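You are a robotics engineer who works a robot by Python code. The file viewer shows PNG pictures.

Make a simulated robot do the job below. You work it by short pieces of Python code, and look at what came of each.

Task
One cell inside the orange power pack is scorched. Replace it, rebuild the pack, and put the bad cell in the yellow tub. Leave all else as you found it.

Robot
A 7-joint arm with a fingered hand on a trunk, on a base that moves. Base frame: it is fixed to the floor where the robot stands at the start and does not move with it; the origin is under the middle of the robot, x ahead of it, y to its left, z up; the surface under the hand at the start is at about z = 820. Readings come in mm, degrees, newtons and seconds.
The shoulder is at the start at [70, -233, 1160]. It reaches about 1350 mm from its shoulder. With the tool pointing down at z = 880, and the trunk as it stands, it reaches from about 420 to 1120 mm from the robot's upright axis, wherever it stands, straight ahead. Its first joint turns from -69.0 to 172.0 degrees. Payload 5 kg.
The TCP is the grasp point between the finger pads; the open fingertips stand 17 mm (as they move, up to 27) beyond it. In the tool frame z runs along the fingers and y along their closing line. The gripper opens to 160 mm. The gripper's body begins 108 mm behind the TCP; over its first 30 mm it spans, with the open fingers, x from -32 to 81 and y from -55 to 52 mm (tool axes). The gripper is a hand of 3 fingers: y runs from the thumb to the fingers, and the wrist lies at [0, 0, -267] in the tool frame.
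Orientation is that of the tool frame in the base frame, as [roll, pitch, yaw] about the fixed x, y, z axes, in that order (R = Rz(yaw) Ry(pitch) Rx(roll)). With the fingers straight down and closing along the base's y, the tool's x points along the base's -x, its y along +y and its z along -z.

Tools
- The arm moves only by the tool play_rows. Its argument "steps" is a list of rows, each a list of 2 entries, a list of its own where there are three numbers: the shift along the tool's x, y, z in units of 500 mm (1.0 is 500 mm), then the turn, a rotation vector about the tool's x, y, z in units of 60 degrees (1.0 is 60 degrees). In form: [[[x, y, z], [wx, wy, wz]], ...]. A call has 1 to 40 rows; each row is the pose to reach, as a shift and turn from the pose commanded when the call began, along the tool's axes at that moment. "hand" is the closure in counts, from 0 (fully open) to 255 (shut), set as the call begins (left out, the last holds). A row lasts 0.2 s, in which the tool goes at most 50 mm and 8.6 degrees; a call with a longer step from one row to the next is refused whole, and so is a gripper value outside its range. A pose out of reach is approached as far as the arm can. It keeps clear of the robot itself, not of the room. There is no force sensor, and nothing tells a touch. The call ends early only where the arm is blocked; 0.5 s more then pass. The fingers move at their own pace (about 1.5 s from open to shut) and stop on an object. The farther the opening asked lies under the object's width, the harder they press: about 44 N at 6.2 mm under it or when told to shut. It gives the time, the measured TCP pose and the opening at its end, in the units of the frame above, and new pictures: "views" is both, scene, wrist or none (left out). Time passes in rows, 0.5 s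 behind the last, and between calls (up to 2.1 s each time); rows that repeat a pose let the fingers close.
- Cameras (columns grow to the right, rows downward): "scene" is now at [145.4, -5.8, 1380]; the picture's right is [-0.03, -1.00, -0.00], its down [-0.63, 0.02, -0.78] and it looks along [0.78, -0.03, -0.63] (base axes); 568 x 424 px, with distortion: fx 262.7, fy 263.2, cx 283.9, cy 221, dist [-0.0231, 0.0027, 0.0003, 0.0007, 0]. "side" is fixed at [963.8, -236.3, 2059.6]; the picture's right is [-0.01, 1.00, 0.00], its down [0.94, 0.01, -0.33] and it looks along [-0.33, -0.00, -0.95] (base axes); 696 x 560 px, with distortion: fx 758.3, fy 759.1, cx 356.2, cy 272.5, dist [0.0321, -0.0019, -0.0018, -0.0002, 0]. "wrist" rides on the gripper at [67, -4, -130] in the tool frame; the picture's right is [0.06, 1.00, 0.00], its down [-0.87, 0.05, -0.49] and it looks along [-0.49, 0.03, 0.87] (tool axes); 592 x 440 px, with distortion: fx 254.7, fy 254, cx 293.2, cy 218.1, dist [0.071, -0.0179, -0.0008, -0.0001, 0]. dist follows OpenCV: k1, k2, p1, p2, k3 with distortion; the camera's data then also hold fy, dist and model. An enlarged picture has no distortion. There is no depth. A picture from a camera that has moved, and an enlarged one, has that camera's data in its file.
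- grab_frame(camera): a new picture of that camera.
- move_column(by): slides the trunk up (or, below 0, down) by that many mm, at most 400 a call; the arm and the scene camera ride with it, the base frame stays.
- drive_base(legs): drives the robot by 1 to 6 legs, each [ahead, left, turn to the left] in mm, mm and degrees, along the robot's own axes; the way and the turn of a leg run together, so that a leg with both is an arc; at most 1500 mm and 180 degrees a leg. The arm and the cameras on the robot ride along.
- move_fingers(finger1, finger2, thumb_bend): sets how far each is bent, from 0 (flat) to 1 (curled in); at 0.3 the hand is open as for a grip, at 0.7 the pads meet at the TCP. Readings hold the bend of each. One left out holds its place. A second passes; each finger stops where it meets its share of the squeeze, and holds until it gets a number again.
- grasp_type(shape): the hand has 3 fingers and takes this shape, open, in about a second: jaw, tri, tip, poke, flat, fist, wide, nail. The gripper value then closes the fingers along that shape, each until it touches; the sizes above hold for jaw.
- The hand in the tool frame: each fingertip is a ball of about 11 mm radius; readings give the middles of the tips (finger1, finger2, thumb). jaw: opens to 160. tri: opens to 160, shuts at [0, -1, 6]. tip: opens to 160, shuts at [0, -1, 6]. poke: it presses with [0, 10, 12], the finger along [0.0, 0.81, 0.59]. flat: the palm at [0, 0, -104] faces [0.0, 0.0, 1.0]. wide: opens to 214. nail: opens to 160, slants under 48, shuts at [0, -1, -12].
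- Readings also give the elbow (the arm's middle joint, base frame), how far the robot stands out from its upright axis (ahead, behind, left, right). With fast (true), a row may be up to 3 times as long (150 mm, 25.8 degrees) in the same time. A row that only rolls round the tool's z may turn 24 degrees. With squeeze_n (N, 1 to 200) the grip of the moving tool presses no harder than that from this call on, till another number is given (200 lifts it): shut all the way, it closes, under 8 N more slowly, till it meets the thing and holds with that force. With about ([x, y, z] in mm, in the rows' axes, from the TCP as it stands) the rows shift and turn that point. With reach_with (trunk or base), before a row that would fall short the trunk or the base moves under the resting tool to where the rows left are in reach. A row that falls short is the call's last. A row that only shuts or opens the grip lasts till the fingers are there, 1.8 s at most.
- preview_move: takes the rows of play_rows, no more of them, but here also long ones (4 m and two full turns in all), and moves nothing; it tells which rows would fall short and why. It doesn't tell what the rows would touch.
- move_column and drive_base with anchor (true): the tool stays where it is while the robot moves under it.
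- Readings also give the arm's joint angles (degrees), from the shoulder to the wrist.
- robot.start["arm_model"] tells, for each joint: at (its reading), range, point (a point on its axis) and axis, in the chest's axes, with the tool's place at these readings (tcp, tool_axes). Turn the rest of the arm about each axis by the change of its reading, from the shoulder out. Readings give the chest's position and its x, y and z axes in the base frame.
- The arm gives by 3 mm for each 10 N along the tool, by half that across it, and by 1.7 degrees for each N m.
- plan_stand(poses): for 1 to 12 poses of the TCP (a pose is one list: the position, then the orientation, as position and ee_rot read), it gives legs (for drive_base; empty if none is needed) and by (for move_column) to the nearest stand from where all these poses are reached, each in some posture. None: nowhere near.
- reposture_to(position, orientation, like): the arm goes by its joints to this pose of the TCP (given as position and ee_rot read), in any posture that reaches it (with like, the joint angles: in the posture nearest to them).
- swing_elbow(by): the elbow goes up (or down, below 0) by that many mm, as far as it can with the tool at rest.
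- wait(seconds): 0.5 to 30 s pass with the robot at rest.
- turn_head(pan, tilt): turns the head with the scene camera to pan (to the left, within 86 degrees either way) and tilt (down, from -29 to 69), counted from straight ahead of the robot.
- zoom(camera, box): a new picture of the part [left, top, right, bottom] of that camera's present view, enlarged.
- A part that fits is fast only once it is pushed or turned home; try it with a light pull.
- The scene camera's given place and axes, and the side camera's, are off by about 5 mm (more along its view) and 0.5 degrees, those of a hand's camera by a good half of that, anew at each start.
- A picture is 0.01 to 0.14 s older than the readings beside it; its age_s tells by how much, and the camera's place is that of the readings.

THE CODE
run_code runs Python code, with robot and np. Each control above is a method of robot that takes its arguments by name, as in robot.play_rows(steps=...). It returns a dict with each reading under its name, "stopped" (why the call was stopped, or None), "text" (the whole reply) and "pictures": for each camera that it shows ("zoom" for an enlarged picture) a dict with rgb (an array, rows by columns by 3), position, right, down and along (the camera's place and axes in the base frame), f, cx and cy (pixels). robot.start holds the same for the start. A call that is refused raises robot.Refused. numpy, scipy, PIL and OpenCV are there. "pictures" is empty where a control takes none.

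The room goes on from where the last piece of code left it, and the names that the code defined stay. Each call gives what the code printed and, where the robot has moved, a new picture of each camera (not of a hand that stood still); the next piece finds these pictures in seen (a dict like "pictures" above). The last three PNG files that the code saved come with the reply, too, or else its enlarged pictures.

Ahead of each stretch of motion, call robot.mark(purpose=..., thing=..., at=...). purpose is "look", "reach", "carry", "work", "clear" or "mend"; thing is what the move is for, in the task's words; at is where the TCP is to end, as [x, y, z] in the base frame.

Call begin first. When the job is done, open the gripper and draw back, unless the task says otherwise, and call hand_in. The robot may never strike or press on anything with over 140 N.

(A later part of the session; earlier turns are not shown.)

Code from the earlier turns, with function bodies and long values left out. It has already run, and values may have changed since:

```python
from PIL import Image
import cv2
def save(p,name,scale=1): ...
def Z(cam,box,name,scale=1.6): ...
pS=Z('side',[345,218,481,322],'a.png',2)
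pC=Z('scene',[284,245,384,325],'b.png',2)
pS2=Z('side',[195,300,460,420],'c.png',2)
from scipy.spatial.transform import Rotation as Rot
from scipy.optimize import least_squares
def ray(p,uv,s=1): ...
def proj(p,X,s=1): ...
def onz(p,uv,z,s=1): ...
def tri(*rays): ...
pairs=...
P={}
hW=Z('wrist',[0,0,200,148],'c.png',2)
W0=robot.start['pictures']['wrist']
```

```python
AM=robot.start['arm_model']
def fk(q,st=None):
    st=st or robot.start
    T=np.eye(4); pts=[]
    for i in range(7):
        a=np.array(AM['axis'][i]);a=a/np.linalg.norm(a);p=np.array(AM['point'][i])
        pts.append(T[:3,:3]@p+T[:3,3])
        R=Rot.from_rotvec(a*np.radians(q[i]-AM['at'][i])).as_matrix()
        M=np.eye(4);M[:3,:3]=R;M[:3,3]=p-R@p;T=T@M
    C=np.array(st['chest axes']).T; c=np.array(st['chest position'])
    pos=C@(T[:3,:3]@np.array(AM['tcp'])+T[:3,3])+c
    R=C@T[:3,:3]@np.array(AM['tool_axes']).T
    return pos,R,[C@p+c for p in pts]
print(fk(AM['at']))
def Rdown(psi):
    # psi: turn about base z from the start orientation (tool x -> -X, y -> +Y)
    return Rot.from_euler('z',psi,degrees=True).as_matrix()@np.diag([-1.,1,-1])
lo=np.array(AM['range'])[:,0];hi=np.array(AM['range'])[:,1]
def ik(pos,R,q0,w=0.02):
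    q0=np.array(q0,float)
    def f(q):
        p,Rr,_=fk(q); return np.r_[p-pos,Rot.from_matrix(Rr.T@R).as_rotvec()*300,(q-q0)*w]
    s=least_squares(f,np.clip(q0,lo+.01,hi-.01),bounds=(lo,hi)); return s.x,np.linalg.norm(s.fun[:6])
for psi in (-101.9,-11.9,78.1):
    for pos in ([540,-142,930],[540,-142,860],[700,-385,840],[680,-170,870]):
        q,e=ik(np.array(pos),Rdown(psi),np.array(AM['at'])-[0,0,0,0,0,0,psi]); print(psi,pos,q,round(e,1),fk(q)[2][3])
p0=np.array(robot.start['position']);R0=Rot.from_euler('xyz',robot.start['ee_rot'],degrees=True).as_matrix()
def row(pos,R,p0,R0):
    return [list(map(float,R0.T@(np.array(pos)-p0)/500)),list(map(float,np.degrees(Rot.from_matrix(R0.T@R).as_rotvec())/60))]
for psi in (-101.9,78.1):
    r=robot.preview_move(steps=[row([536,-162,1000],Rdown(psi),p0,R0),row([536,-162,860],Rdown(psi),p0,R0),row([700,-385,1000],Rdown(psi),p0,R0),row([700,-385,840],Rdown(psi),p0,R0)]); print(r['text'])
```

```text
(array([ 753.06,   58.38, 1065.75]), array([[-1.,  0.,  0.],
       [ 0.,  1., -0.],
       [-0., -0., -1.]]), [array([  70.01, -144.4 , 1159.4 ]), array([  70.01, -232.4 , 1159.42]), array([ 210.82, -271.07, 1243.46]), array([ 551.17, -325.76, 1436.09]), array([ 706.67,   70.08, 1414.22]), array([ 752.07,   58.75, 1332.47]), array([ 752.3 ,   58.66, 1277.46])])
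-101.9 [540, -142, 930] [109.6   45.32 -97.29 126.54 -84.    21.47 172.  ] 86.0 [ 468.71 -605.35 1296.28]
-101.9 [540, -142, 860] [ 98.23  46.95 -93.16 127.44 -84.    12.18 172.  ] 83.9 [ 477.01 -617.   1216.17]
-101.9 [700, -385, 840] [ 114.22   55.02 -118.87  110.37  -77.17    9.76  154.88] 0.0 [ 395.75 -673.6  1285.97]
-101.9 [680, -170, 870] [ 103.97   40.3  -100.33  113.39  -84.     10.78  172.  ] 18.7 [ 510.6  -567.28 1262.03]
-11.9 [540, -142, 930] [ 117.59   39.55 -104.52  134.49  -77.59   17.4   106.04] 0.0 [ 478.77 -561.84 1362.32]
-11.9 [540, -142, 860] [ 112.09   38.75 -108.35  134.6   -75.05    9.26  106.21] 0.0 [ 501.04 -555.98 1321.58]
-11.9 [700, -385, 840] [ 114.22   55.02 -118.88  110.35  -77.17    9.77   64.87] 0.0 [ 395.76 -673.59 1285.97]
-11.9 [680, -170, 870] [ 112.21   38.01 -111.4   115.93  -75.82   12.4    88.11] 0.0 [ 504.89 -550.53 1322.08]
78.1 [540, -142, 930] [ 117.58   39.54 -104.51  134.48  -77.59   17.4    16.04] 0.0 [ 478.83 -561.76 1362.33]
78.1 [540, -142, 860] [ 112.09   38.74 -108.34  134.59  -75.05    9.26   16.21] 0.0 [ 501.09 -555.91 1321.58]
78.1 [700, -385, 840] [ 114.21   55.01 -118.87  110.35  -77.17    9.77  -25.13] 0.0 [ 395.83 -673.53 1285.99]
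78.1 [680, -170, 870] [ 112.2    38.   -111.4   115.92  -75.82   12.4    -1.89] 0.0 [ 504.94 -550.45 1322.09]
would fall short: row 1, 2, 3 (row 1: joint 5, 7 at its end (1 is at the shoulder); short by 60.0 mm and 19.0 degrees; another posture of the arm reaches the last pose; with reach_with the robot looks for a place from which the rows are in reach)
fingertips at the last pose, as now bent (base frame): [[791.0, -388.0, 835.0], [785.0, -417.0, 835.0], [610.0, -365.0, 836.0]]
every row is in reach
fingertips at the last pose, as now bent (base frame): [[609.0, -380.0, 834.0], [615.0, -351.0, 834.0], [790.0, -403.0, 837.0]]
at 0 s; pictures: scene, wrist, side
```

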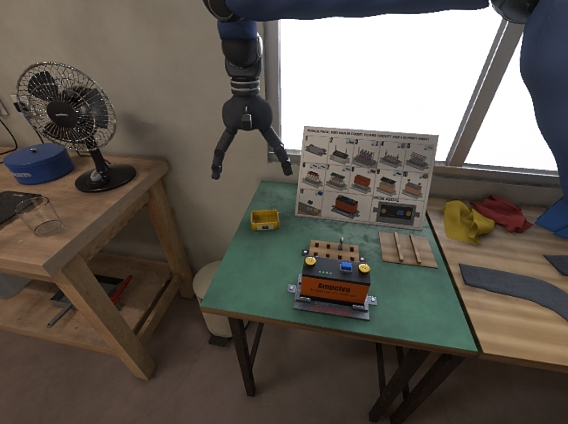

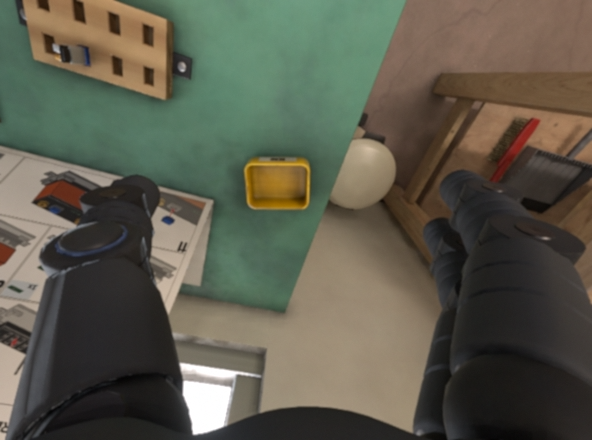

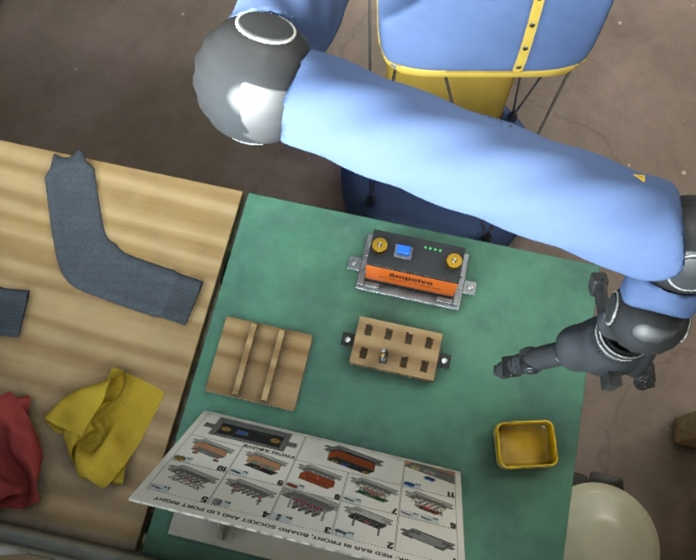

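```python
import pickle, math
S={'p':np.array(robot.start['position'],float),'R':Rot.from_euler('xyz',robot.start['ee_rot'],degrees=True).as_matrix(),'last':robot.start}
def meas(r=None):
    r=r or S['last']; return np.array(r['position'],float),Rot.from_euler('xyz',r['ee_rot'],degrees=True).as_matrix()
def psi_of(R): return math.degrees(math.atan2(-R[0,1],R[1,1]))
def report(r):
    S['last']=r; p,R=meas(r)
    print('t',r['t'],'pos',p,'err',p-S['p'],'psi %.2f'%psi_of(R),'roterr',np.degrees(Rot.from_matrix(R@S['R'].T).as_rotvec()),'gap',r['finger_gap'],'stopped',r['stopped'])
    print('   tips',r['fingertips'],'q',r['joint angles'])
def play(poses,hand=None,**kw):
    steps=[row(p,R,S['p'],S['R']) for p,R in poses]
    if hand is not None: kw['hand']=int(hand)
    r=robot.play_rows(steps=steps,**kw)
    S['p'],S['R']=np.array(poses[-1][0],float),poses[-1][1]
    report(r)
    if r['stopped']: print(r['text'])
    return r
def path(wps,v=40,w=7.5,acc=14,blend=25,vend=None):
    """smooth rows through waypoints (pos,psi or R); v mm/row, w deg/row"""
    Ps=[S['p']]+[np.array(a,float) for a,b in wps]
    Rs=[S['R']]+[(Rdown(b) if np.isscalar(b) else b) for a,b in wps]
    dP=[Ps[0]];dR=[Rs[0]]
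    for i in range(len(wps)):
        rv=Rot.from_matrix(Rs[i].T@Rs[i+1]).as_rotvec()
        L=max(np.linalg.norm(Ps[i+1]-Ps[i]),np.degrees(np.linalg.norm(rv))*v/w,1e-3); n=max(2,int(L*2))
        for k in range(1,n+1):
            dP.append(Ps[i]+(Ps[i+1]-Ps[i])*k/n); dR.append(Rs[i]@Rot.from_rotvec(rv*k/n).as_matrix())
    dP=np.array(dP); N=len(dP)
    if len(wps)>1 and blend>0:
        sm=dP.copy()
        for k in range(N):
            h=min(int(blend*2),k,N-1-k); sm[k]=dP[k-h:k+h+1].mean(0)
        dP=sm
    ds=[max(np.linalg.norm(dP[k+1]-dP[k]),np.degrees(Rot.from_matrix(dR[k].T@dR[k+1]).magnitude())*v/w,1e-6) for k in range(N-1)]
    s=np.r_[0,np.cumsum(ds)];L=s[-1]
    ae=acc if vend is None else vend
    sm_=(s[1:]+s[:-1])/2
    vel=np.minimum(v,np.minimum(np.sqrt(2*acc*sm_)+.3,np.sqrt(2*ae*(L-sm_))+.3))
    t=np.r_[0,np.cumsum(np.array(ds)/vel)]; n=max(1,int(np.ceil(t[-1])))
    out=[]
    for k in range(1,n+1):
        f=np.interp(t[-1]*k/n,t,np.arange(N)); i=min(int(f),N-2); a=f-i
        out.append((dP[i]*(1-a)+dP[i+1]*a,dR[i]@Rot.from_rotvec(Rot.from_matrix(dR[i].T@dR[i+1]).as_rotvec()*a).as_matrix()))
    out[-1]=(Ps[-1],Rs[-1]); return out
def go(wps,hand=None,v=40,w=7.5,acc=14,blend=25,vend=None,**kw):
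    ps=path(wps,v,w,acc,blend,vend)
    for i in range(0,len(ps),40):
        r=play(ps[i:i+40],hand if i==0 else None,**kw)
        if r['stopped']: break
    return r
def mark(purpose,thing,at): robot.mark(purpose=purpose,thing=thing,at=[float(x) for x in at])
def grab(cam):
    p=robot.grab_frame(camera=cam)['pictures'][cam]; p['tool']=meas(); p['cam']=cam; return p
SZ={'scene':(568,424),'side':(696,560),'wrist':(592,440)}
def zoom(cam,box):
    p=robot.zoom(camera=cam,box=[float(b) for b in box])['pictures']['zoom']; p['tool']=meas(); p['cam']=cam; return p
def look(cam,X,k=6,full=None):
    full=full or grab(cam); u,v=proj(full,X)[0]; W,H=SZ[cam]; w,h=W/k/2,H/k/2
    u=np.clip(u,w,W-w);v=np.clip(v,h,H-h)
    return zoom(cam,[u-w,v-h,u+w,v+h])
W0['tool']=meas();W0['cam']='wrist';hW['tool']=meas();hW['cam']='wrist'
hW2=zoom('wrist',[130,30,330,220])
mark('reach','blue plug of the power pack',[536,-162,938])
r=go([([590,-110,1025],55)],hand=130)
W1=grab('wrist'); save(W1,'a.png',2)
W1z=look('wrist',[540,-142,900],2.2,W1); save(W1z,'b.png',2)
```

```text
t 3.2 pos [ 588.8 -107.7 1026. ] err [-1.2  2.3  1. ] psi 55.00 roterr [-0.17 -0.25 -0.  ] gap 77.6 stopped None
   tips [[15.7, 49.2, 6.4], [-15.0, 49.1, 5.5], [0.4, -50.6, 5.3]] q [134.7, 31.6, -115.6, 125.8, -68.1, 29.5, 36.2]
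at 3 s; pictures: scene, wrist, side, a.png, b.png
```

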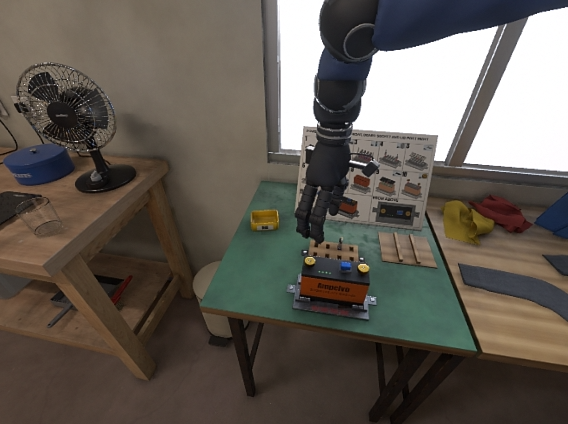

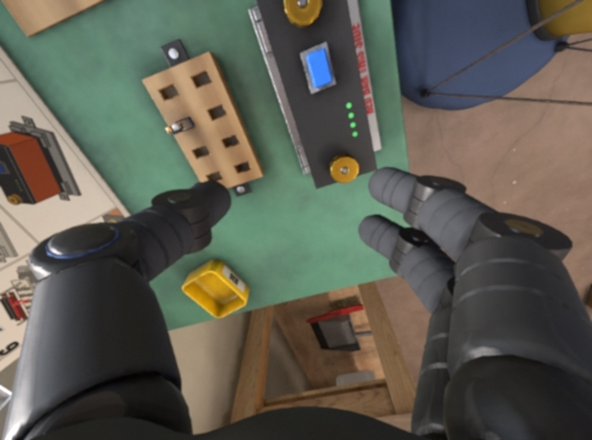

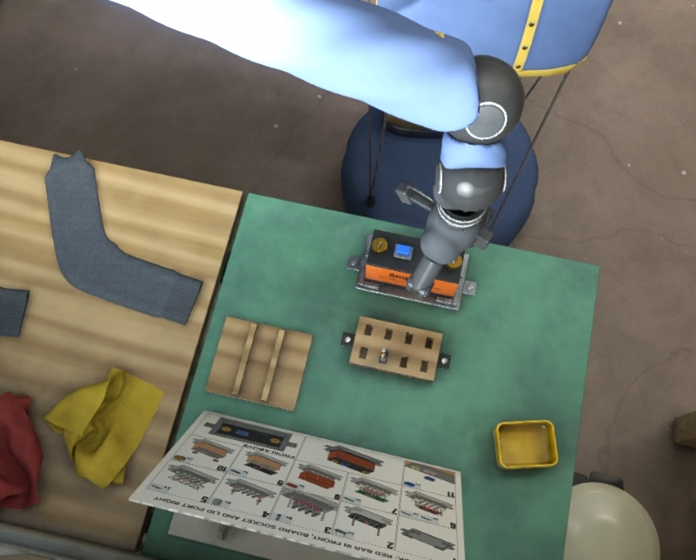

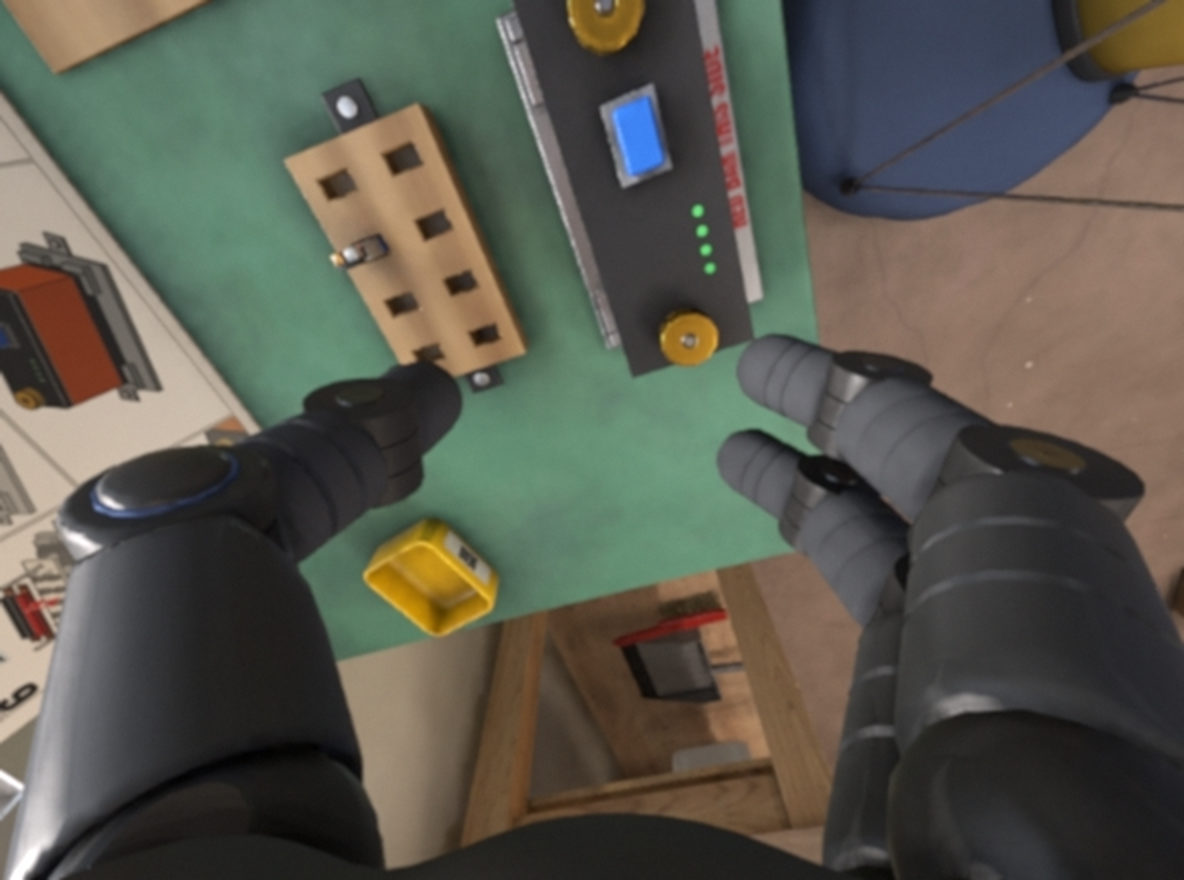

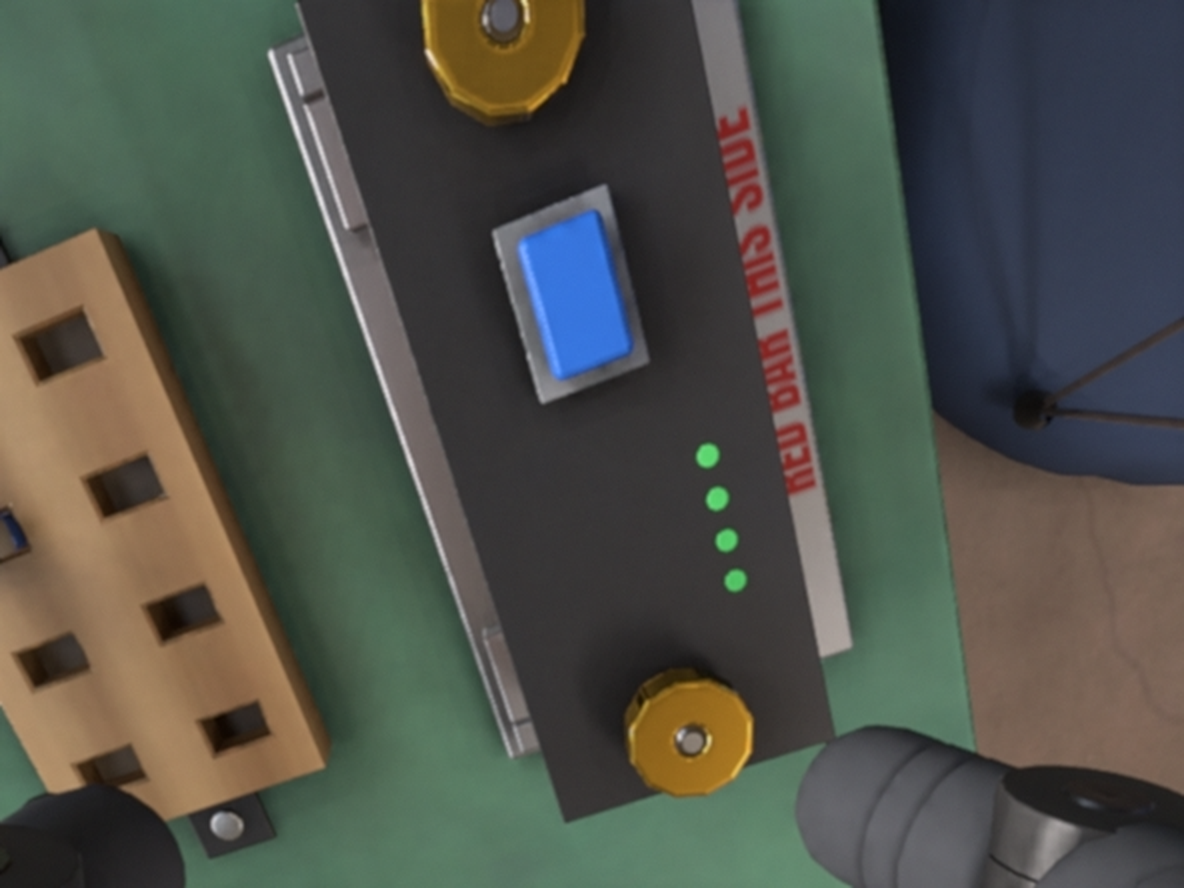

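```python
for k,uv,z in (('studR',(503,14),934),('studL',(692,741),934),('led4',(707,455),919),('led1',(735,580),919),('lid_farL',(566,822),918.5),('lid_nearL',(835,736),918.5),('rackboltL',(226,825),822)):
    print(k,onz(W1z,uv,z,2),P[k])
r=go([([535,-162,975],78.1)],hand=185)
W2=grab('wrist'); save(W2,'a.png',2)
W2z=look('wrist',[540,-150,925],1.8,W2); save(W2z,'b.png',2)
```

```text
studR [ 531.19 -195.29  934.  ] [ 527.85 -200.67  933.01]
studL [556.48 -77.2  934.  ] [552.75 -82.6  934.35]
led4 [ 529.65 -120.73  919.  ] [ 526.2  -126.23  918.92]
led1 [534.75 -97.   919.  ] [ 531.23 -102.69  919.47]
lid_farL [588.63 -68.6  918.5 ] [584.87 -74.61 918.66]
lid_nearL [530.04 -56.32 918.5 ] [526.57 -61.9  918.93]
rackboltL [694.21 -83.72 822.  ] [689.27 -89.71 823.06]
t 4.9 pos [ 533.  -160.1  977.1] err [-2.   1.9  2.1] psi 78.10 roterr [ 0.08 -0.12 -0.  ] gap 42.3 stopped None
   tips [[15.2, 31.8, 6.2], [-14.5, 31.0, 6.0], [0.0, -34.2, 5.3]] q [134.5, 38.0, -118.3, 135.7, -66.6, 24.3, 15.8]
at 5 s; pictures: scene, wrist, side, a.png, b.png
```

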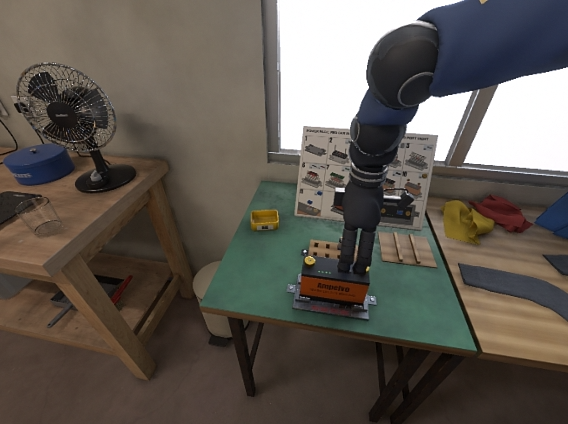

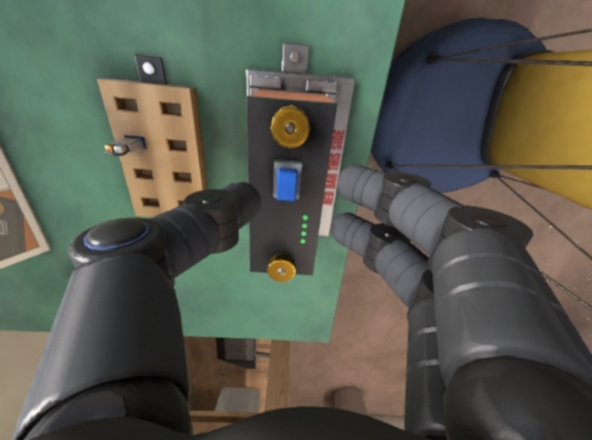

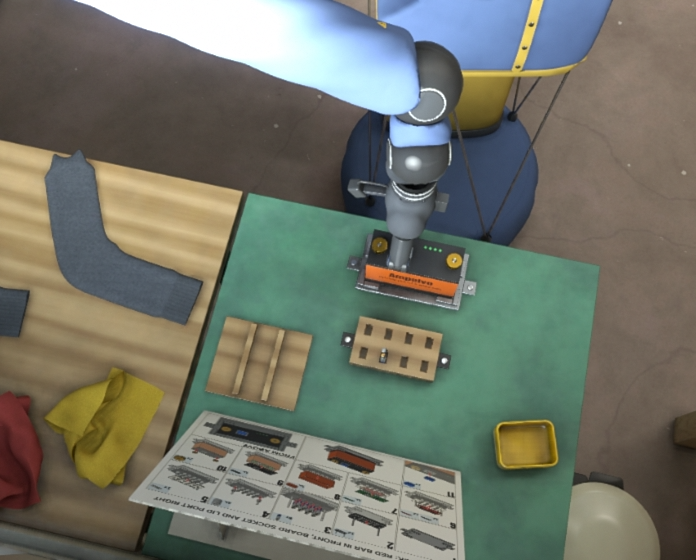

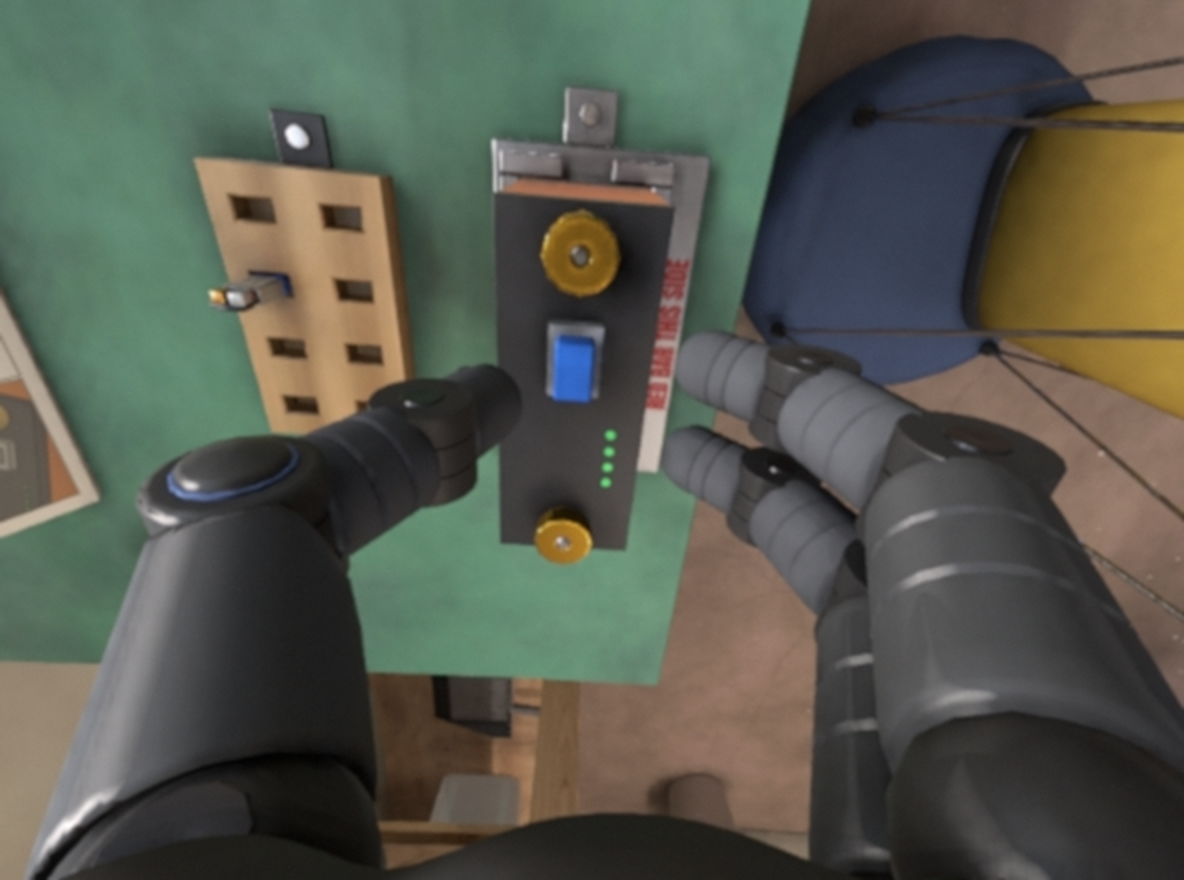

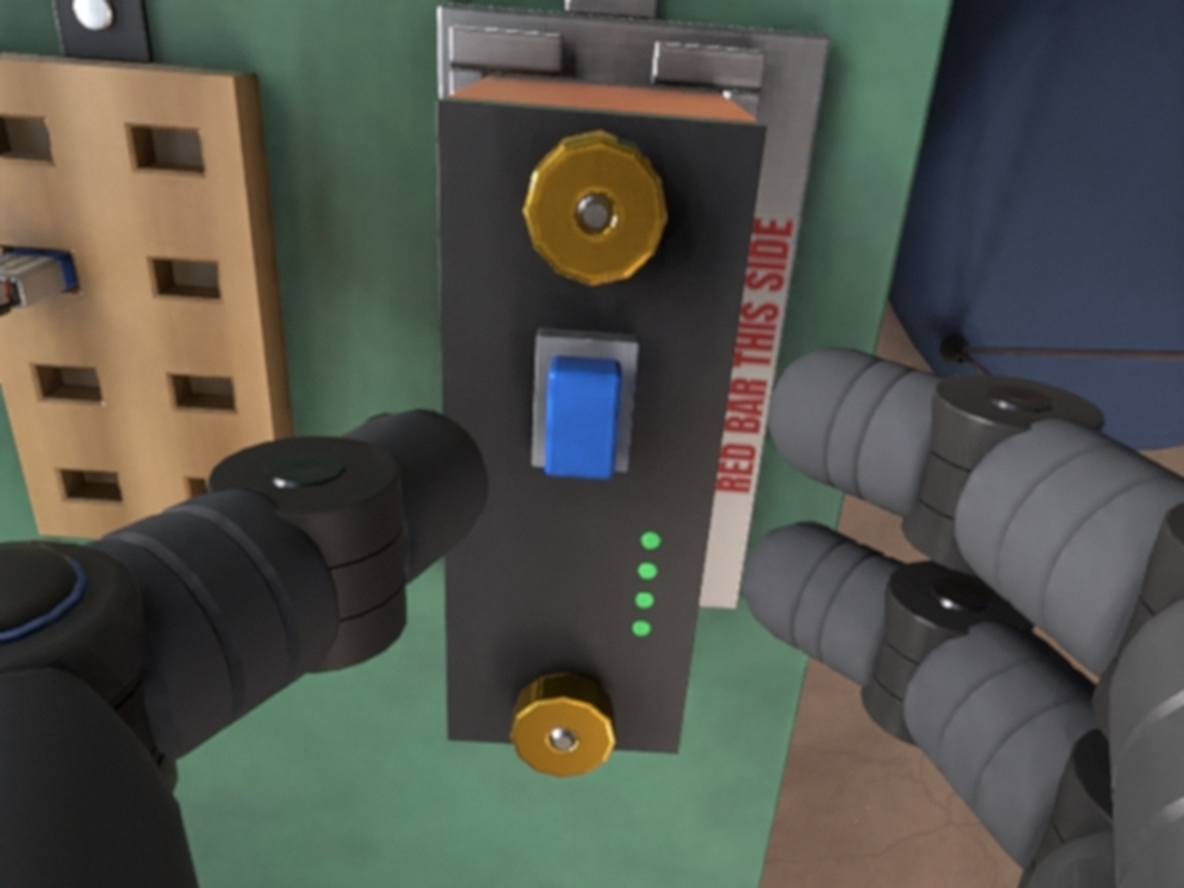

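```python
from PIL import ImageDraw
def tipsW(r=None):
    r=r or S['last']; p,R=meas(r); return np.array(r['fingertips'])@R.T+p
def sphere_outline(p,c,rad,n=60):
    o=np.array(p['position']);d=c-o;L=np.linalg.norm(d);d/=L
    a=np.cross(d,[0.3,0.5,0.8]);a/=np.linalg.norm(a);b=np.cross(d,a)
    cc=c-d*rad*rad/L; rr=rad*np.sqrt(1-(rad/L)**2); t=np.linspace(0,2*np.pi,n)
    return cc+rr*(np.outer(np.cos(t),a)+np.outer(np.sin(t),b))
def show(p,name,s=2,lines=(),pts=(),gamma=1.0,col=(255,0,0)):
    rgb=p['rgb'] if gamma==1 else (255*(p['rgb']/255.)**gamma).astype(np.uint8)
    im=Image.fromarray(rgb); im=im.resize((int(im.width*s),int(im.height*s)),Image.LANCZOS); d=ImageDraw.Draw(im)
    for L in lines: d.line([tuple(x) for x in proj(p,L,s)],fill=col,width=1)
    for X in pts:
        u,v=proj(p,X,s)[0]; d.line([u-6,v,u+6,v],fill=(255,0,255));d.line([u,v-6,u,v+6],fill=(255,0,255))
    im.save(name)
T=tipsW()
W2t=look('wrist',T.mean(0)+[-8,0,0],3.2,W2); show(W2t,'a.png',2,[sphere_outline(W2t,t,11) for t in T],gamma=.7)
C2=look('scene',T.mean(0)-[0,0,20],6); show(C2,'b.png',2,[sphere_outline(C2,t,11) for t in T],gamma=.6)
S2=look('side',T.mean(0)-[0,0,20],6); show(S2,'c.png',2,[sphere_outline(S2,t,11) for t in T],gamma=.8)
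T2=T.copy()
print({k:v for k,v in C2.items() if k!='rgb'})
```

```text
{'position': array([ 143.6,   -7.9, 1379.9]), 'right': array([-0.03, -1.  , -0.  ]), 'down': array([-0.63,  0.02, -0.78]), 'along': array([ 0.78, -0.02, -0.63]), 'f': 1561.3, 'cx': -99.1, 'cy': -45.3, 'age_s': 0.084, 'tool': (array([ 533. , -160.1,  977.1]), array([[-0.21, -0.98,  0.  ],
       [-0.98,  0.21,  0.  ],
       [-0.  , -0.  , -1.  ]])), 'cam': 'scene'}
at 5 s; pictures: a.png, b.png, c.png
```

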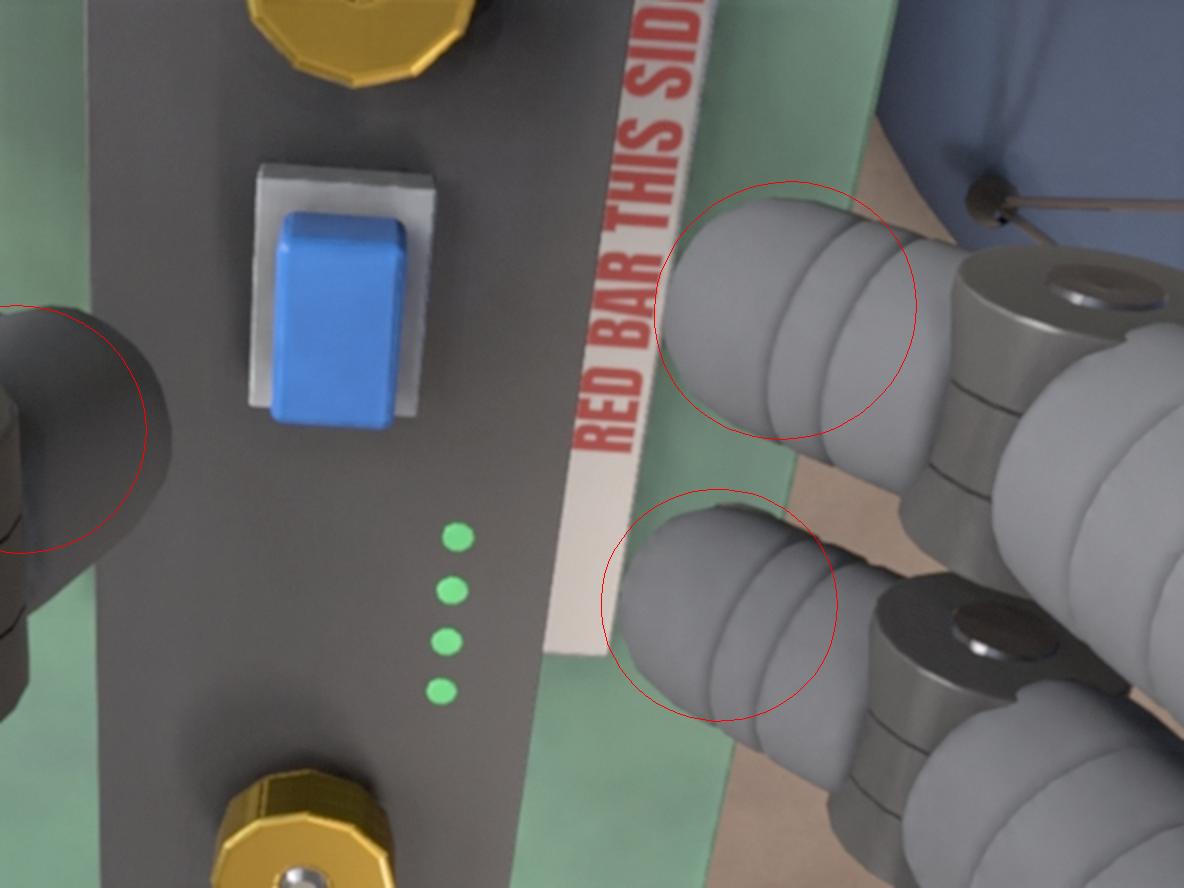

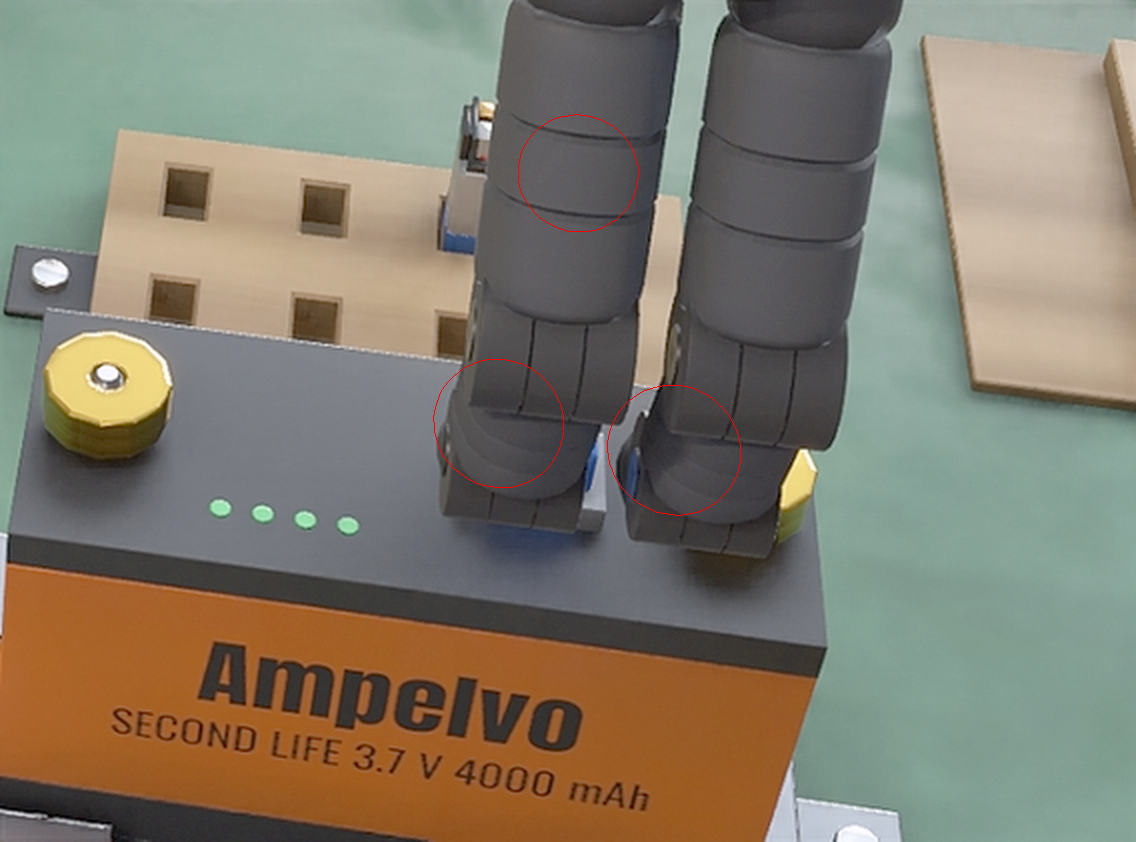

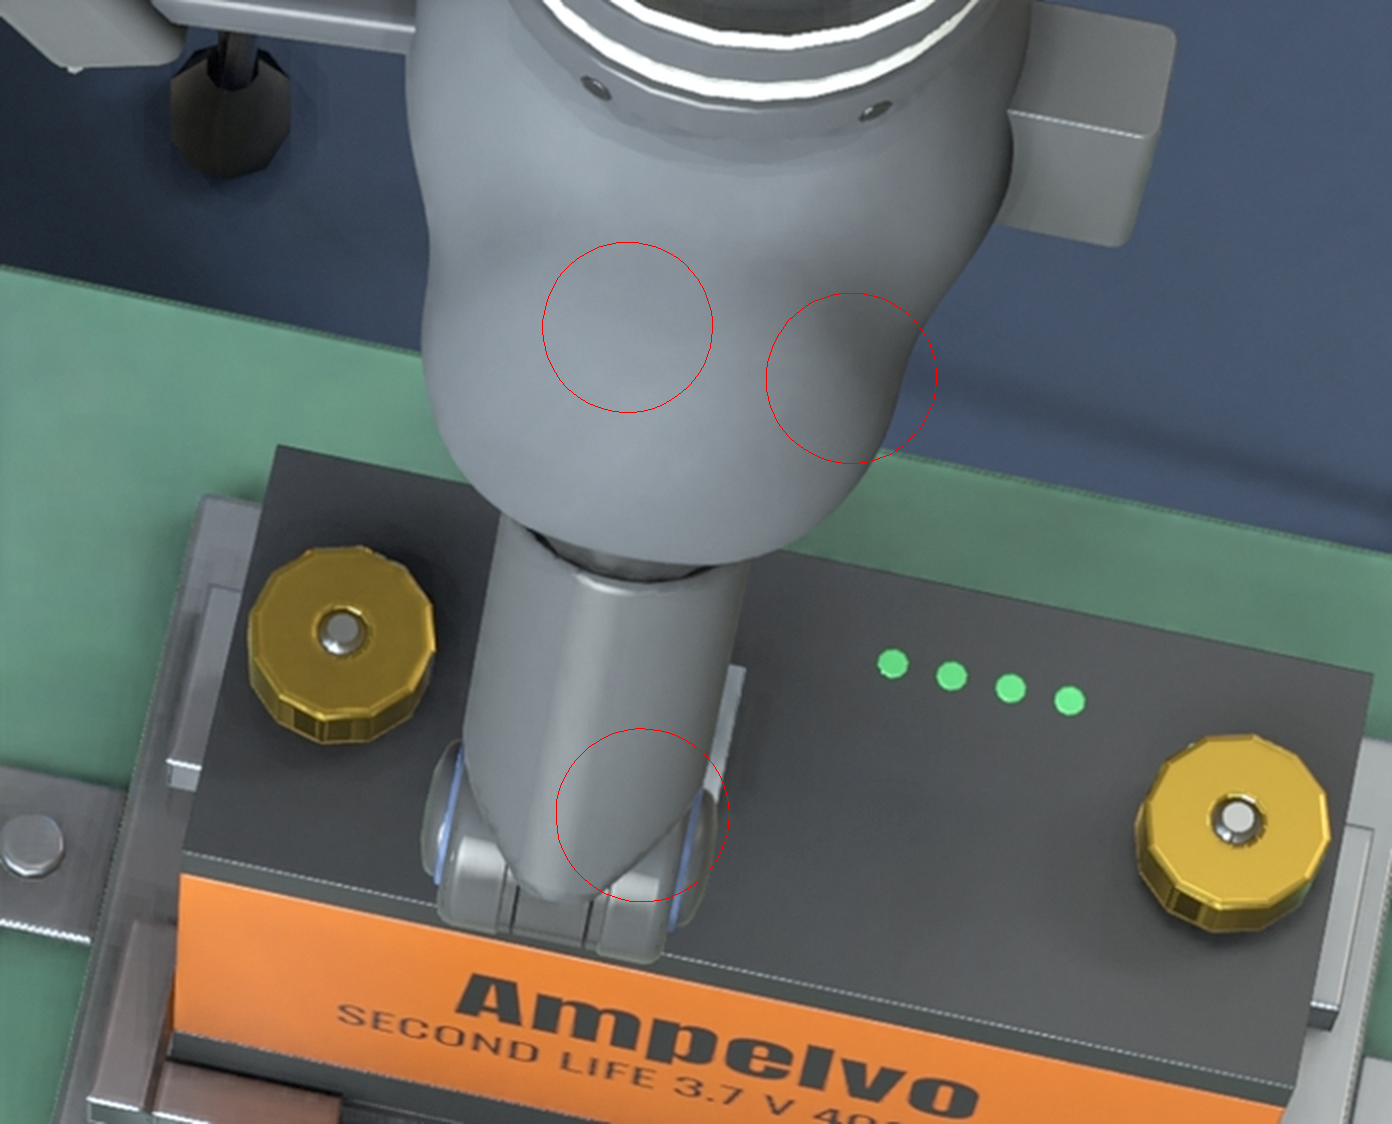

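```python
for p,c in ((pS,'side'),(pS2,'side'),(pC,'scene')): p['cam']=c; p['tool']=W0['tool']
def leds(p):
    a=p['rgb'].astype(float); g=a[...,1]-np.maximum(a[...,0],a[...,2])
    m=((g>55)&(a[...,1]>150)).astype(np.uint8)
    n,lab,st,cen=cv2.connectedComponentsWithStats(m); out=[]
    for i in range(1,n):
        x,y,w,h,ar=st[i]
        if 8<ar<2500 and 0.5<w/h<2 and ar>0.6*w*h:
            mm=cv2.dilate((lab==i).astype(np.uint8),np.ones((5,5)))>0; wt=np.clip(g,0,None)*mm
            yy,xx=np.indices(g.shape); out.append(np.array([(wt*xx).sum(),(wt*yy).sum()])/wt.sum())
    return out
OBS=[]; FIX=[]
def add(p,d,s=2,sig=1.5):
    for k,uv in d.items(): OBS.append((p,k,(np.array(uv,float)+.5)/s-.5,sig/s))
def addleds(p):
    L=leds(p)
    if len(L)!=4: print('leds',len(L)); return
    L.sort(key=lambda uv:-onz(p,uv,919)[1])
    add(p,{'led%d'%(i+1):uv for i,uv in enumerate(L)},1,.35)
good=['studR','studL','lid_nearR','lid_nearL','lid_farR','lid_farL','boltR','boltL']
add(pS,{k:pairs[k][0] for k in good}); add(pC,{k:pairs[k][1] for k in good})
add(pS2,{'rackboltR':(801,453),'rackboltL':(1310,564),'rack_fR':(811,575),'rack_nR':(866,331),'rack_nL':(1299,425),'rack_fL':(1253,670),'tray_nL':(619,431)})
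add(pC,{'rackboltR':(861,147),'rackboltL':(264,70),'rack_fR':(820,5)})
add(C2,{'rackboltL':(50,271),'studL':(107,372),'lid_farL':(46,309),'lid_nearL':(10,534),'lid_nearR':(826,647),'rack_fL':(119,130),'rack_fR':(680,197)})
add(hW,{'rackboltL':(1057,384),'rack_fR':(210,366),'rack_fL':(957,581),'rack_nL':(974,114)},sig=2.5)
add(W1z,{'studR':(503,14),'studL':(692,741),'lid_farL':(566,822),'lid_nearL':(835,736),'rackboltL':(226,825),'rack_nR':(97,228),'rack_nL':(324,767)})
add(W1,{'rackboltR':(347,106),'rack_fR':(284,160)})
add(W2z,{'studR':(595,211),'studL':(563,739),'lid_farL':(448,740),'lid_nearL':(678,753),'lid_farR':(439,99),'lid_nearR':(765,126),'rackboltR':(92,11),'rack_nR':(235,73)})
add(W2,{'boltR':(589,113),'rack_fR':(194,157)})
for p in (pS,pC,W1z,W2z,W2t,C2,S2): addleds(p)
for t,sh in zip(T2,((5,10),(12,8),(18,6))):
    FIX.append((W2t,t,proj(W2t,t)[0]+np.array(sh)/2,3.0))
CAL={c:np.zeros(6) for c in ('wrist','side','scene')}; SHOT={}
def shotkey(p): return (p['cam'],)+tuple(np.round(p['position'],1))+tuple(np.round(p['right'],4))
def corr(p,cal=None,sh=None):
    cal=CAL[p['cam']] if cal is None else cal
    if sh is None: sh=SHOT.get(shotkey(p),np.zeros(6))
    Rc=np.array([p['right'],p['down'],p['along']]).T
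    q=dict(p); pos=np.array(p['position'])+Rc@cal[:3]; R=Rc@Rot.from_rotvec(np.radians(cal[3:])).as_matrix()
    Rs=Rot.from_rotvec(np.radians(sh[3:])).as_matrix(); c=p['tool'][0] if p['cam']=='wrist' else pos
    pos=c+Rs@(pos-c)+sh[:3]; R=Rs@R
    q['position']=pos;q['right'],q['down'],q['along']=R.T; return q
LEVEL=[['led1','led2','led3','led4'],['lid_nearR','lid_nearL','lid_farR','lid_farL'],['studR','studL'],['boltR','boltL'],['rackboltR','rackboltL'],['rack_fR','rack_nR','rack_nL','rack_fL']]
def BA(verbose=True,sp=0.3,sr=0.08):
    global SHOT
    names=sorted({k for _,k,_,_ in OBS if sum(1 for o in OBS if o[1]==k)>1})
    X0=[tri(*[ray(corr(p),uv) for p,kk,uv,_ in OBS if kk==k])[0] for k in names]
    shots=sorted({shotkey(o[0]) for o in OBS+FIX if o[0]['cam']!='side'}); cams=list(CAL)
    pics={}
    for p,k,uv,sg in OBS:
        if k in names: pics.setdefault(id(p),(p,[]))[1].append((names.index(k),uv,sg))
    n0=18;n1=n0+6*len(shots)
    def f(x):
        cal=dict(zip(cams,x[:18].reshape(3,6))); sh=dict(zip(shots,x[n0:n1].reshape(-1,6))); X=x[n1:].reshape(-1,3); res=[]
        for p,L in pics.values():
            q=corr(p,cal[p['cam']],sh.get(shotkey(p),np.zeros(6)))
            res.append(((proj(q,X[[l[0] for l in L]])-np.array([l[1] for l in L]))/np.array([l[2] for l in L])[:,None]).ravel())
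        for p,t,uv,sg in FIX:
            res.append((proj(corr(p,cal[p['cam']],np.zeros(6)),t)[0]-uv)/sg)
        for g in LEVEL:
            z=np.array([X[names.index(k),2] for k in g if k in names]); res.append((z-z.mean())/0.15)
        res.append(cal['wrist']/[2,2,3,.3,.3,.3]);res.append(cal['side']/[4,4,8,.5,.5,.5]);res.append(cal['scene']/[4,4,8,.5,.5,.5])
        res.append((x[n0:n1].reshape(-1,6)/[sp,sp,sp,sr,sr,sr]).ravel())
        return np.concatenate(res)
    x0=np.r_[np.concatenate([CAL[c] for c in cams]),np.zeros(6*len(shots)),np.ravel(X0)]
    s=least_squares(f,x0,loss='soft_l1',f_scale=2,max_nfev=30)
    for c,v in zip(cams,s.x[:18].reshape(3,6)): CAL[c]=v
    SHOT=dict(zip(shots,s.x[n0:n1].reshape(-1,6)))
    sd=np.sqrt(np.diag(np.linalg.inv(s.jac.T@s.jac)))
    for k,X in zip(names,s.x[n1:].reshape(-1,3)): P[k]=X
    print('rms',np.sqrt(np.mean(s.fun**2)),'max',np.abs(s.fun).max()); print(CAL)
    if verbose:
        for k,v in SHOT.items(): print(k[:4],v)
        for k,e in zip(names,sd[n1:].reshape(-1,3)): print(k,P[k],e)
BA()
d=P['studL']-P['studR'];print(np.linalg.norm(d),np.degrees(np.arctan2(d[1],d[0])))
print(S['last']['robot x, y, heading'],S['last']['chest position'])
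```

```text
rms 0.4627129713045682 max 2.306410960424148
{'wrist': array([-0.59, -0.26, -0.17,  0.11, -0.16, -0.21]), 'side': array([ 1.57, -1.24, -2.65, -0.33,  0.28,  0.05]), 'scene': array([ 0.7 , -0.71,  1.61,  0.19, -0.13, -0.18])}
('scene', np.float64(143.6), np.float64(-7.9), np.float64(1379.9)) [ 0.02 -0.01  0.01 -0.    0.    0.  ]
('scene', np.float64(145.4), np.float64(-5.8), np.float64(1380.0)) [-0.01  0.   -0.01  0.   -0.01  0.  ]
('wrist', np.float64(525.3), np.float64(-225.6), np.float64(1105.0)) [-0.47  0.05  0.12 -0.01 -0.    0.06]
('wrist', np.float64(555.2), np.float64(-164.4), np.float64(1154.4)) [ 0.69 -0.08 -0.07 -0.01 -0.04 -0.03]
('wrist', np.float64(691.9), np.float64(51.0), np.float64(1191.5)) [-0.06  0.02 -0.05  0.02  0.01 -0.01]
boltL [566.97 -37.41 823.16] [0.64 0.84 1.63]
boltR [ 524.02 -237.8   823.2 ] [0.7  0.68 1.63]
led1 [536.4  -98.81 919.56] [0.51 0.7  1.32]
led2 [ 534.73 -106.68  919.58] [0.51 0.69 1.32]
led3 [ 533.06 -114.53  919.56] [0.51 0.68 1.32]
led4 [ 531.37 -122.39  919.57] [0.51 0.68 1.32]
lid_farL [590.24 -70.61 918.95] [0.51 0.7  1.34]
lid_farR [ 558.93 -217.57  918.94] [0.56 0.59 1.34]
lid_nearL [531.85 -58.17 918.93] [0.56 0.8  1.33]
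lid_nearR [ 500.62 -204.86  918.98] [0.62 0.67 1.33]
rack_fL [ 732.   -105.92  836.95] [0.6  0.65 1.74]
rack_fR [ 702.99 -243.31  836.93] [0.59 0.59 1.75]
rack_nL [653.79 -89.29 836.97] [0.56 0.68 1.74]
rack_nR [ 624.02 -226.62  836.92] [0.56 0.58 1.74]
rackboltL [695.55 -85.62 823.35] [0.58 0.67 1.73]
rackboltR [ 660.95 -246.58  823.35] [0.6  0.59 1.74]
studL [558.05 -78.84 934.19] [0.51 0.71 1.31]
studR [ 532.85 -196.84  934.13] [0.54 0.62 1.32]
120.66183203740147 77.94205006501105
[0.2, -0.8, -0.0] [4.8, -4.8, 1159.5]
at 5 s; pictures: none, as the robot has not moved
```

```python
def setpack():
    global PC,YAW,U,V,PSI
    PC=(P['studL']+P['studR'])/2; PC[2]=0
    d=(P['studL']-P['studR'])+(P['boltL']-P['boltR']); YAW=math.degrees(math.atan2(d[1],d[0]))-90
    U=np.array([math.cos(math.radians(YAW)),math.sin(math.radians(YAW)),0]);V=np.array([-U[1],U[0],0]);PSI=YAW+90
setpack(); print(PC,YAW)
def pk(u,v,z): return PC+u*U+v*V+[0,0,z]
def topk(X): X=np.array(X); return np.array([(X-PC)@U,(X-PC)@V,X[2]])
def T3(*a):
    X,e=tri(*[ray(corr(p),uv,2) for p,uv in a]); return topk(X),e
def OZ(p,uv,z,s=2): return topk(onz(corr(p),uv,z,s))
print('frame farR',T3((pS,(501,409)),(W2t,(256,178)),(W1z,(492,232))))
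print('frame nearR',T3((pS,(523,296)),(W2t,(436,187)),(W1z,(608,184)),(pC,(757,280))))
print('frame nearL',T3((pS,(697,331)),(W2t,(416,416)),(W1z,(650,361)),(pC,(622,259))))
print('frame farL',T3((pS,(673,447)),(W2t,(249,406)),(W1z,(542,403)),(pC,(624,198))))
print('plug nearL',T3((pS,(679,321)),(W2t,(392,429)),(W1z,(634,353)),(pC,(643,220))))
print('plug farL',T3((pS,(665,397)),(W2t,(271,424)),(W1z,(555,380)),(pC,(647,177))))
print('plug nearR',T3((pS,(542,296)),(W2t,(405,250)),(W1z,(598,208)),(pC,(749,234))))
print('plug farR',T3((pS,(529,371)),(W2t,(276,244)),(W1z,(518,240)),(pC,(748,187))))
print('nutL top centre',T3((pS,(1118,463)),(W2z,(563,736)),(W1z,(690,737)),(pC,(317,164))))
for z in (931,932,933): print([OZ(W2z,uv,z) for uv in ((524,209),(668,213),(597,285))])
for k in P: print(k,topk(P[k]))
```

```text
[ 545.45 -137.84    0.  ] -12.082032832413844
frame farR (array([ 10.02, -34.7 , 926.04]), [0.41, 0.3, 0.2])
frame nearR (array([ -9.82, -34.99, 925.77]), [0.28, 0.38, 0.34, 0.25])
frame nearL (array([ -9.77,  -7.1 , 926.37]), [0.18, 0.46, 0.3, 0.67])
frame farL (array([  9.83,  -6.92, 925.07]), [0.21, 0.21, 0.11, 0.17])
plug nearL (array([ -6.73, -10.03, 936.27]), [0.17, 0.33, 0.06, 0.44])
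plug farL (array([  6.56, -10.17, 936.31]), [0.61, 0.28, 0.62, 0.4])
plug nearR (array([ -6.48, -31.69, 936.28]), [0.3, 0.3, 0.12, 0.05])
plug farR (array([  6.8 , -31.51, 936.83]), [0.36, 0.27, 0.33, 0.25])
nutL top centre (array([  0.04,  60.18, 932.62]), [0.42, 0.37, 0.26, 0.38])
[array([ 12.69, -59.47, 931.  ]), array([-12.86, -60.64, 931.  ]), array([ -1.11, -47.05, 931.  ])]
[array([ 12.61, -59.65, 932.  ]), array([-12.79, -60.81, 932.  ]), array([ -1.11, -47.29, 932.  ])]
[array([ 12.53, -59.83, 933.  ]), array([-12.72, -60.98, 933.  ]), array([ -1.11, -47.54, 933.  ])]
studR [  0.03 -60.33 934.13]
studL [ -0.03  60.33 934.19]
lid_nearR [-29.81 -74.92 918.98]
lid_nearL [-29.97  75.05 918.93]
lid_farR [ 29.87 -75.14 918.94]
lid_farL [ 29.73  75.12 918.95]
boltR [  -0.03 -102.23  823.2 ]
boltL [  0.02 102.71 823.16]
led1 [-17.02  36.27 919.56]
led4 [-17.01  12.16 919.57]
plug_nR [-10.27 -36.59 935.23]
plug_nL [-10.94 -14.76 935.36]
plug_fR [  2.55 -36.27 935.91]
plug_fL [  1.91 -14.92 935.65]
plate_nR [-61.82 -94.82 824.28]
plate_nL [-62.38  84.96 826.38]
rackboltR [135.7  -82.16 823.35]
rackboltL [135.84  82.47 823.35]
rack_fR [176.12 -70.16 836.93]
tray_nL [ 136.64 -145.92  818.62]
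led2 [-17.01  28.23 919.58]
led3 [-17.    20.2  919.56]
rack_fL [175.73  70.26 836.95]
rack_nL [ 95.78  70.15 836.97]
rack_nR [ 95.41 -70.37 836.92]
at 5 s; pictures: none, as the robot has not moved
```

```python
def err(): return meas()[0]-S['p']
def gom(wps,**kw):
    e=err(); return go([(np.array(a,float)-e,b) for a,b in wps],**kw)
def grip(hand,sq=None,n=1):
    kw={} if sq is None else {'squeeze_n':sq}
    return play([(S['p'],S['R'])]*n,hand,**kw)
def where():
    p,R=meas(); print('TCP in pack',topk(p),'psi-PSI %.2f'%(psi_of(R)-PSI),'tips',[topk(t) for t in tipsW()])
PLUG=pk(0,-20.9,940.3)
gom([(PLUG+[0,0,14],PSI),(PLUG,PSI)],hand=205,v=20,acc=8,blend=8); where()
W3=grab('wrist'); W3z=look('wrist',pk(0,-25,930),3,W3); show(corr(W3z),'a.png',2,[sphere_outline(corr(W3z),t,11) for t in tipsW()],pts=[P['led4'],P['led1'],P['studR'],pk(0,-20.9,936.5)],gamma=.7)
```

```text
t 6.1 pos [ 542.  -158.8  939.7] err [-1.08  1.38  1.5 ] psi 78.10 roterr [-0.   -0.    0.18] gap 31.0 stopped None
   tips [[14.9, 25.1, 6.2], [-14.8, 25.2, 6.2], [0.1, -27.8, 5.6]] q [131.0, 37.1, -120.0, 135.3, -65.4, 19.8, 15.7]
TCP in pack [  1.01 -21.22 939.7 ] psi-PSI 0.18 tips [array([-24.04, -36.2 , 933.5 ]), array([-24.23,  -6.5 , 933.5 ]), array([ 28.81, -21.23, 934.1 ])]
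at 6 s; pictures: scene, wrist, side, a.png
```

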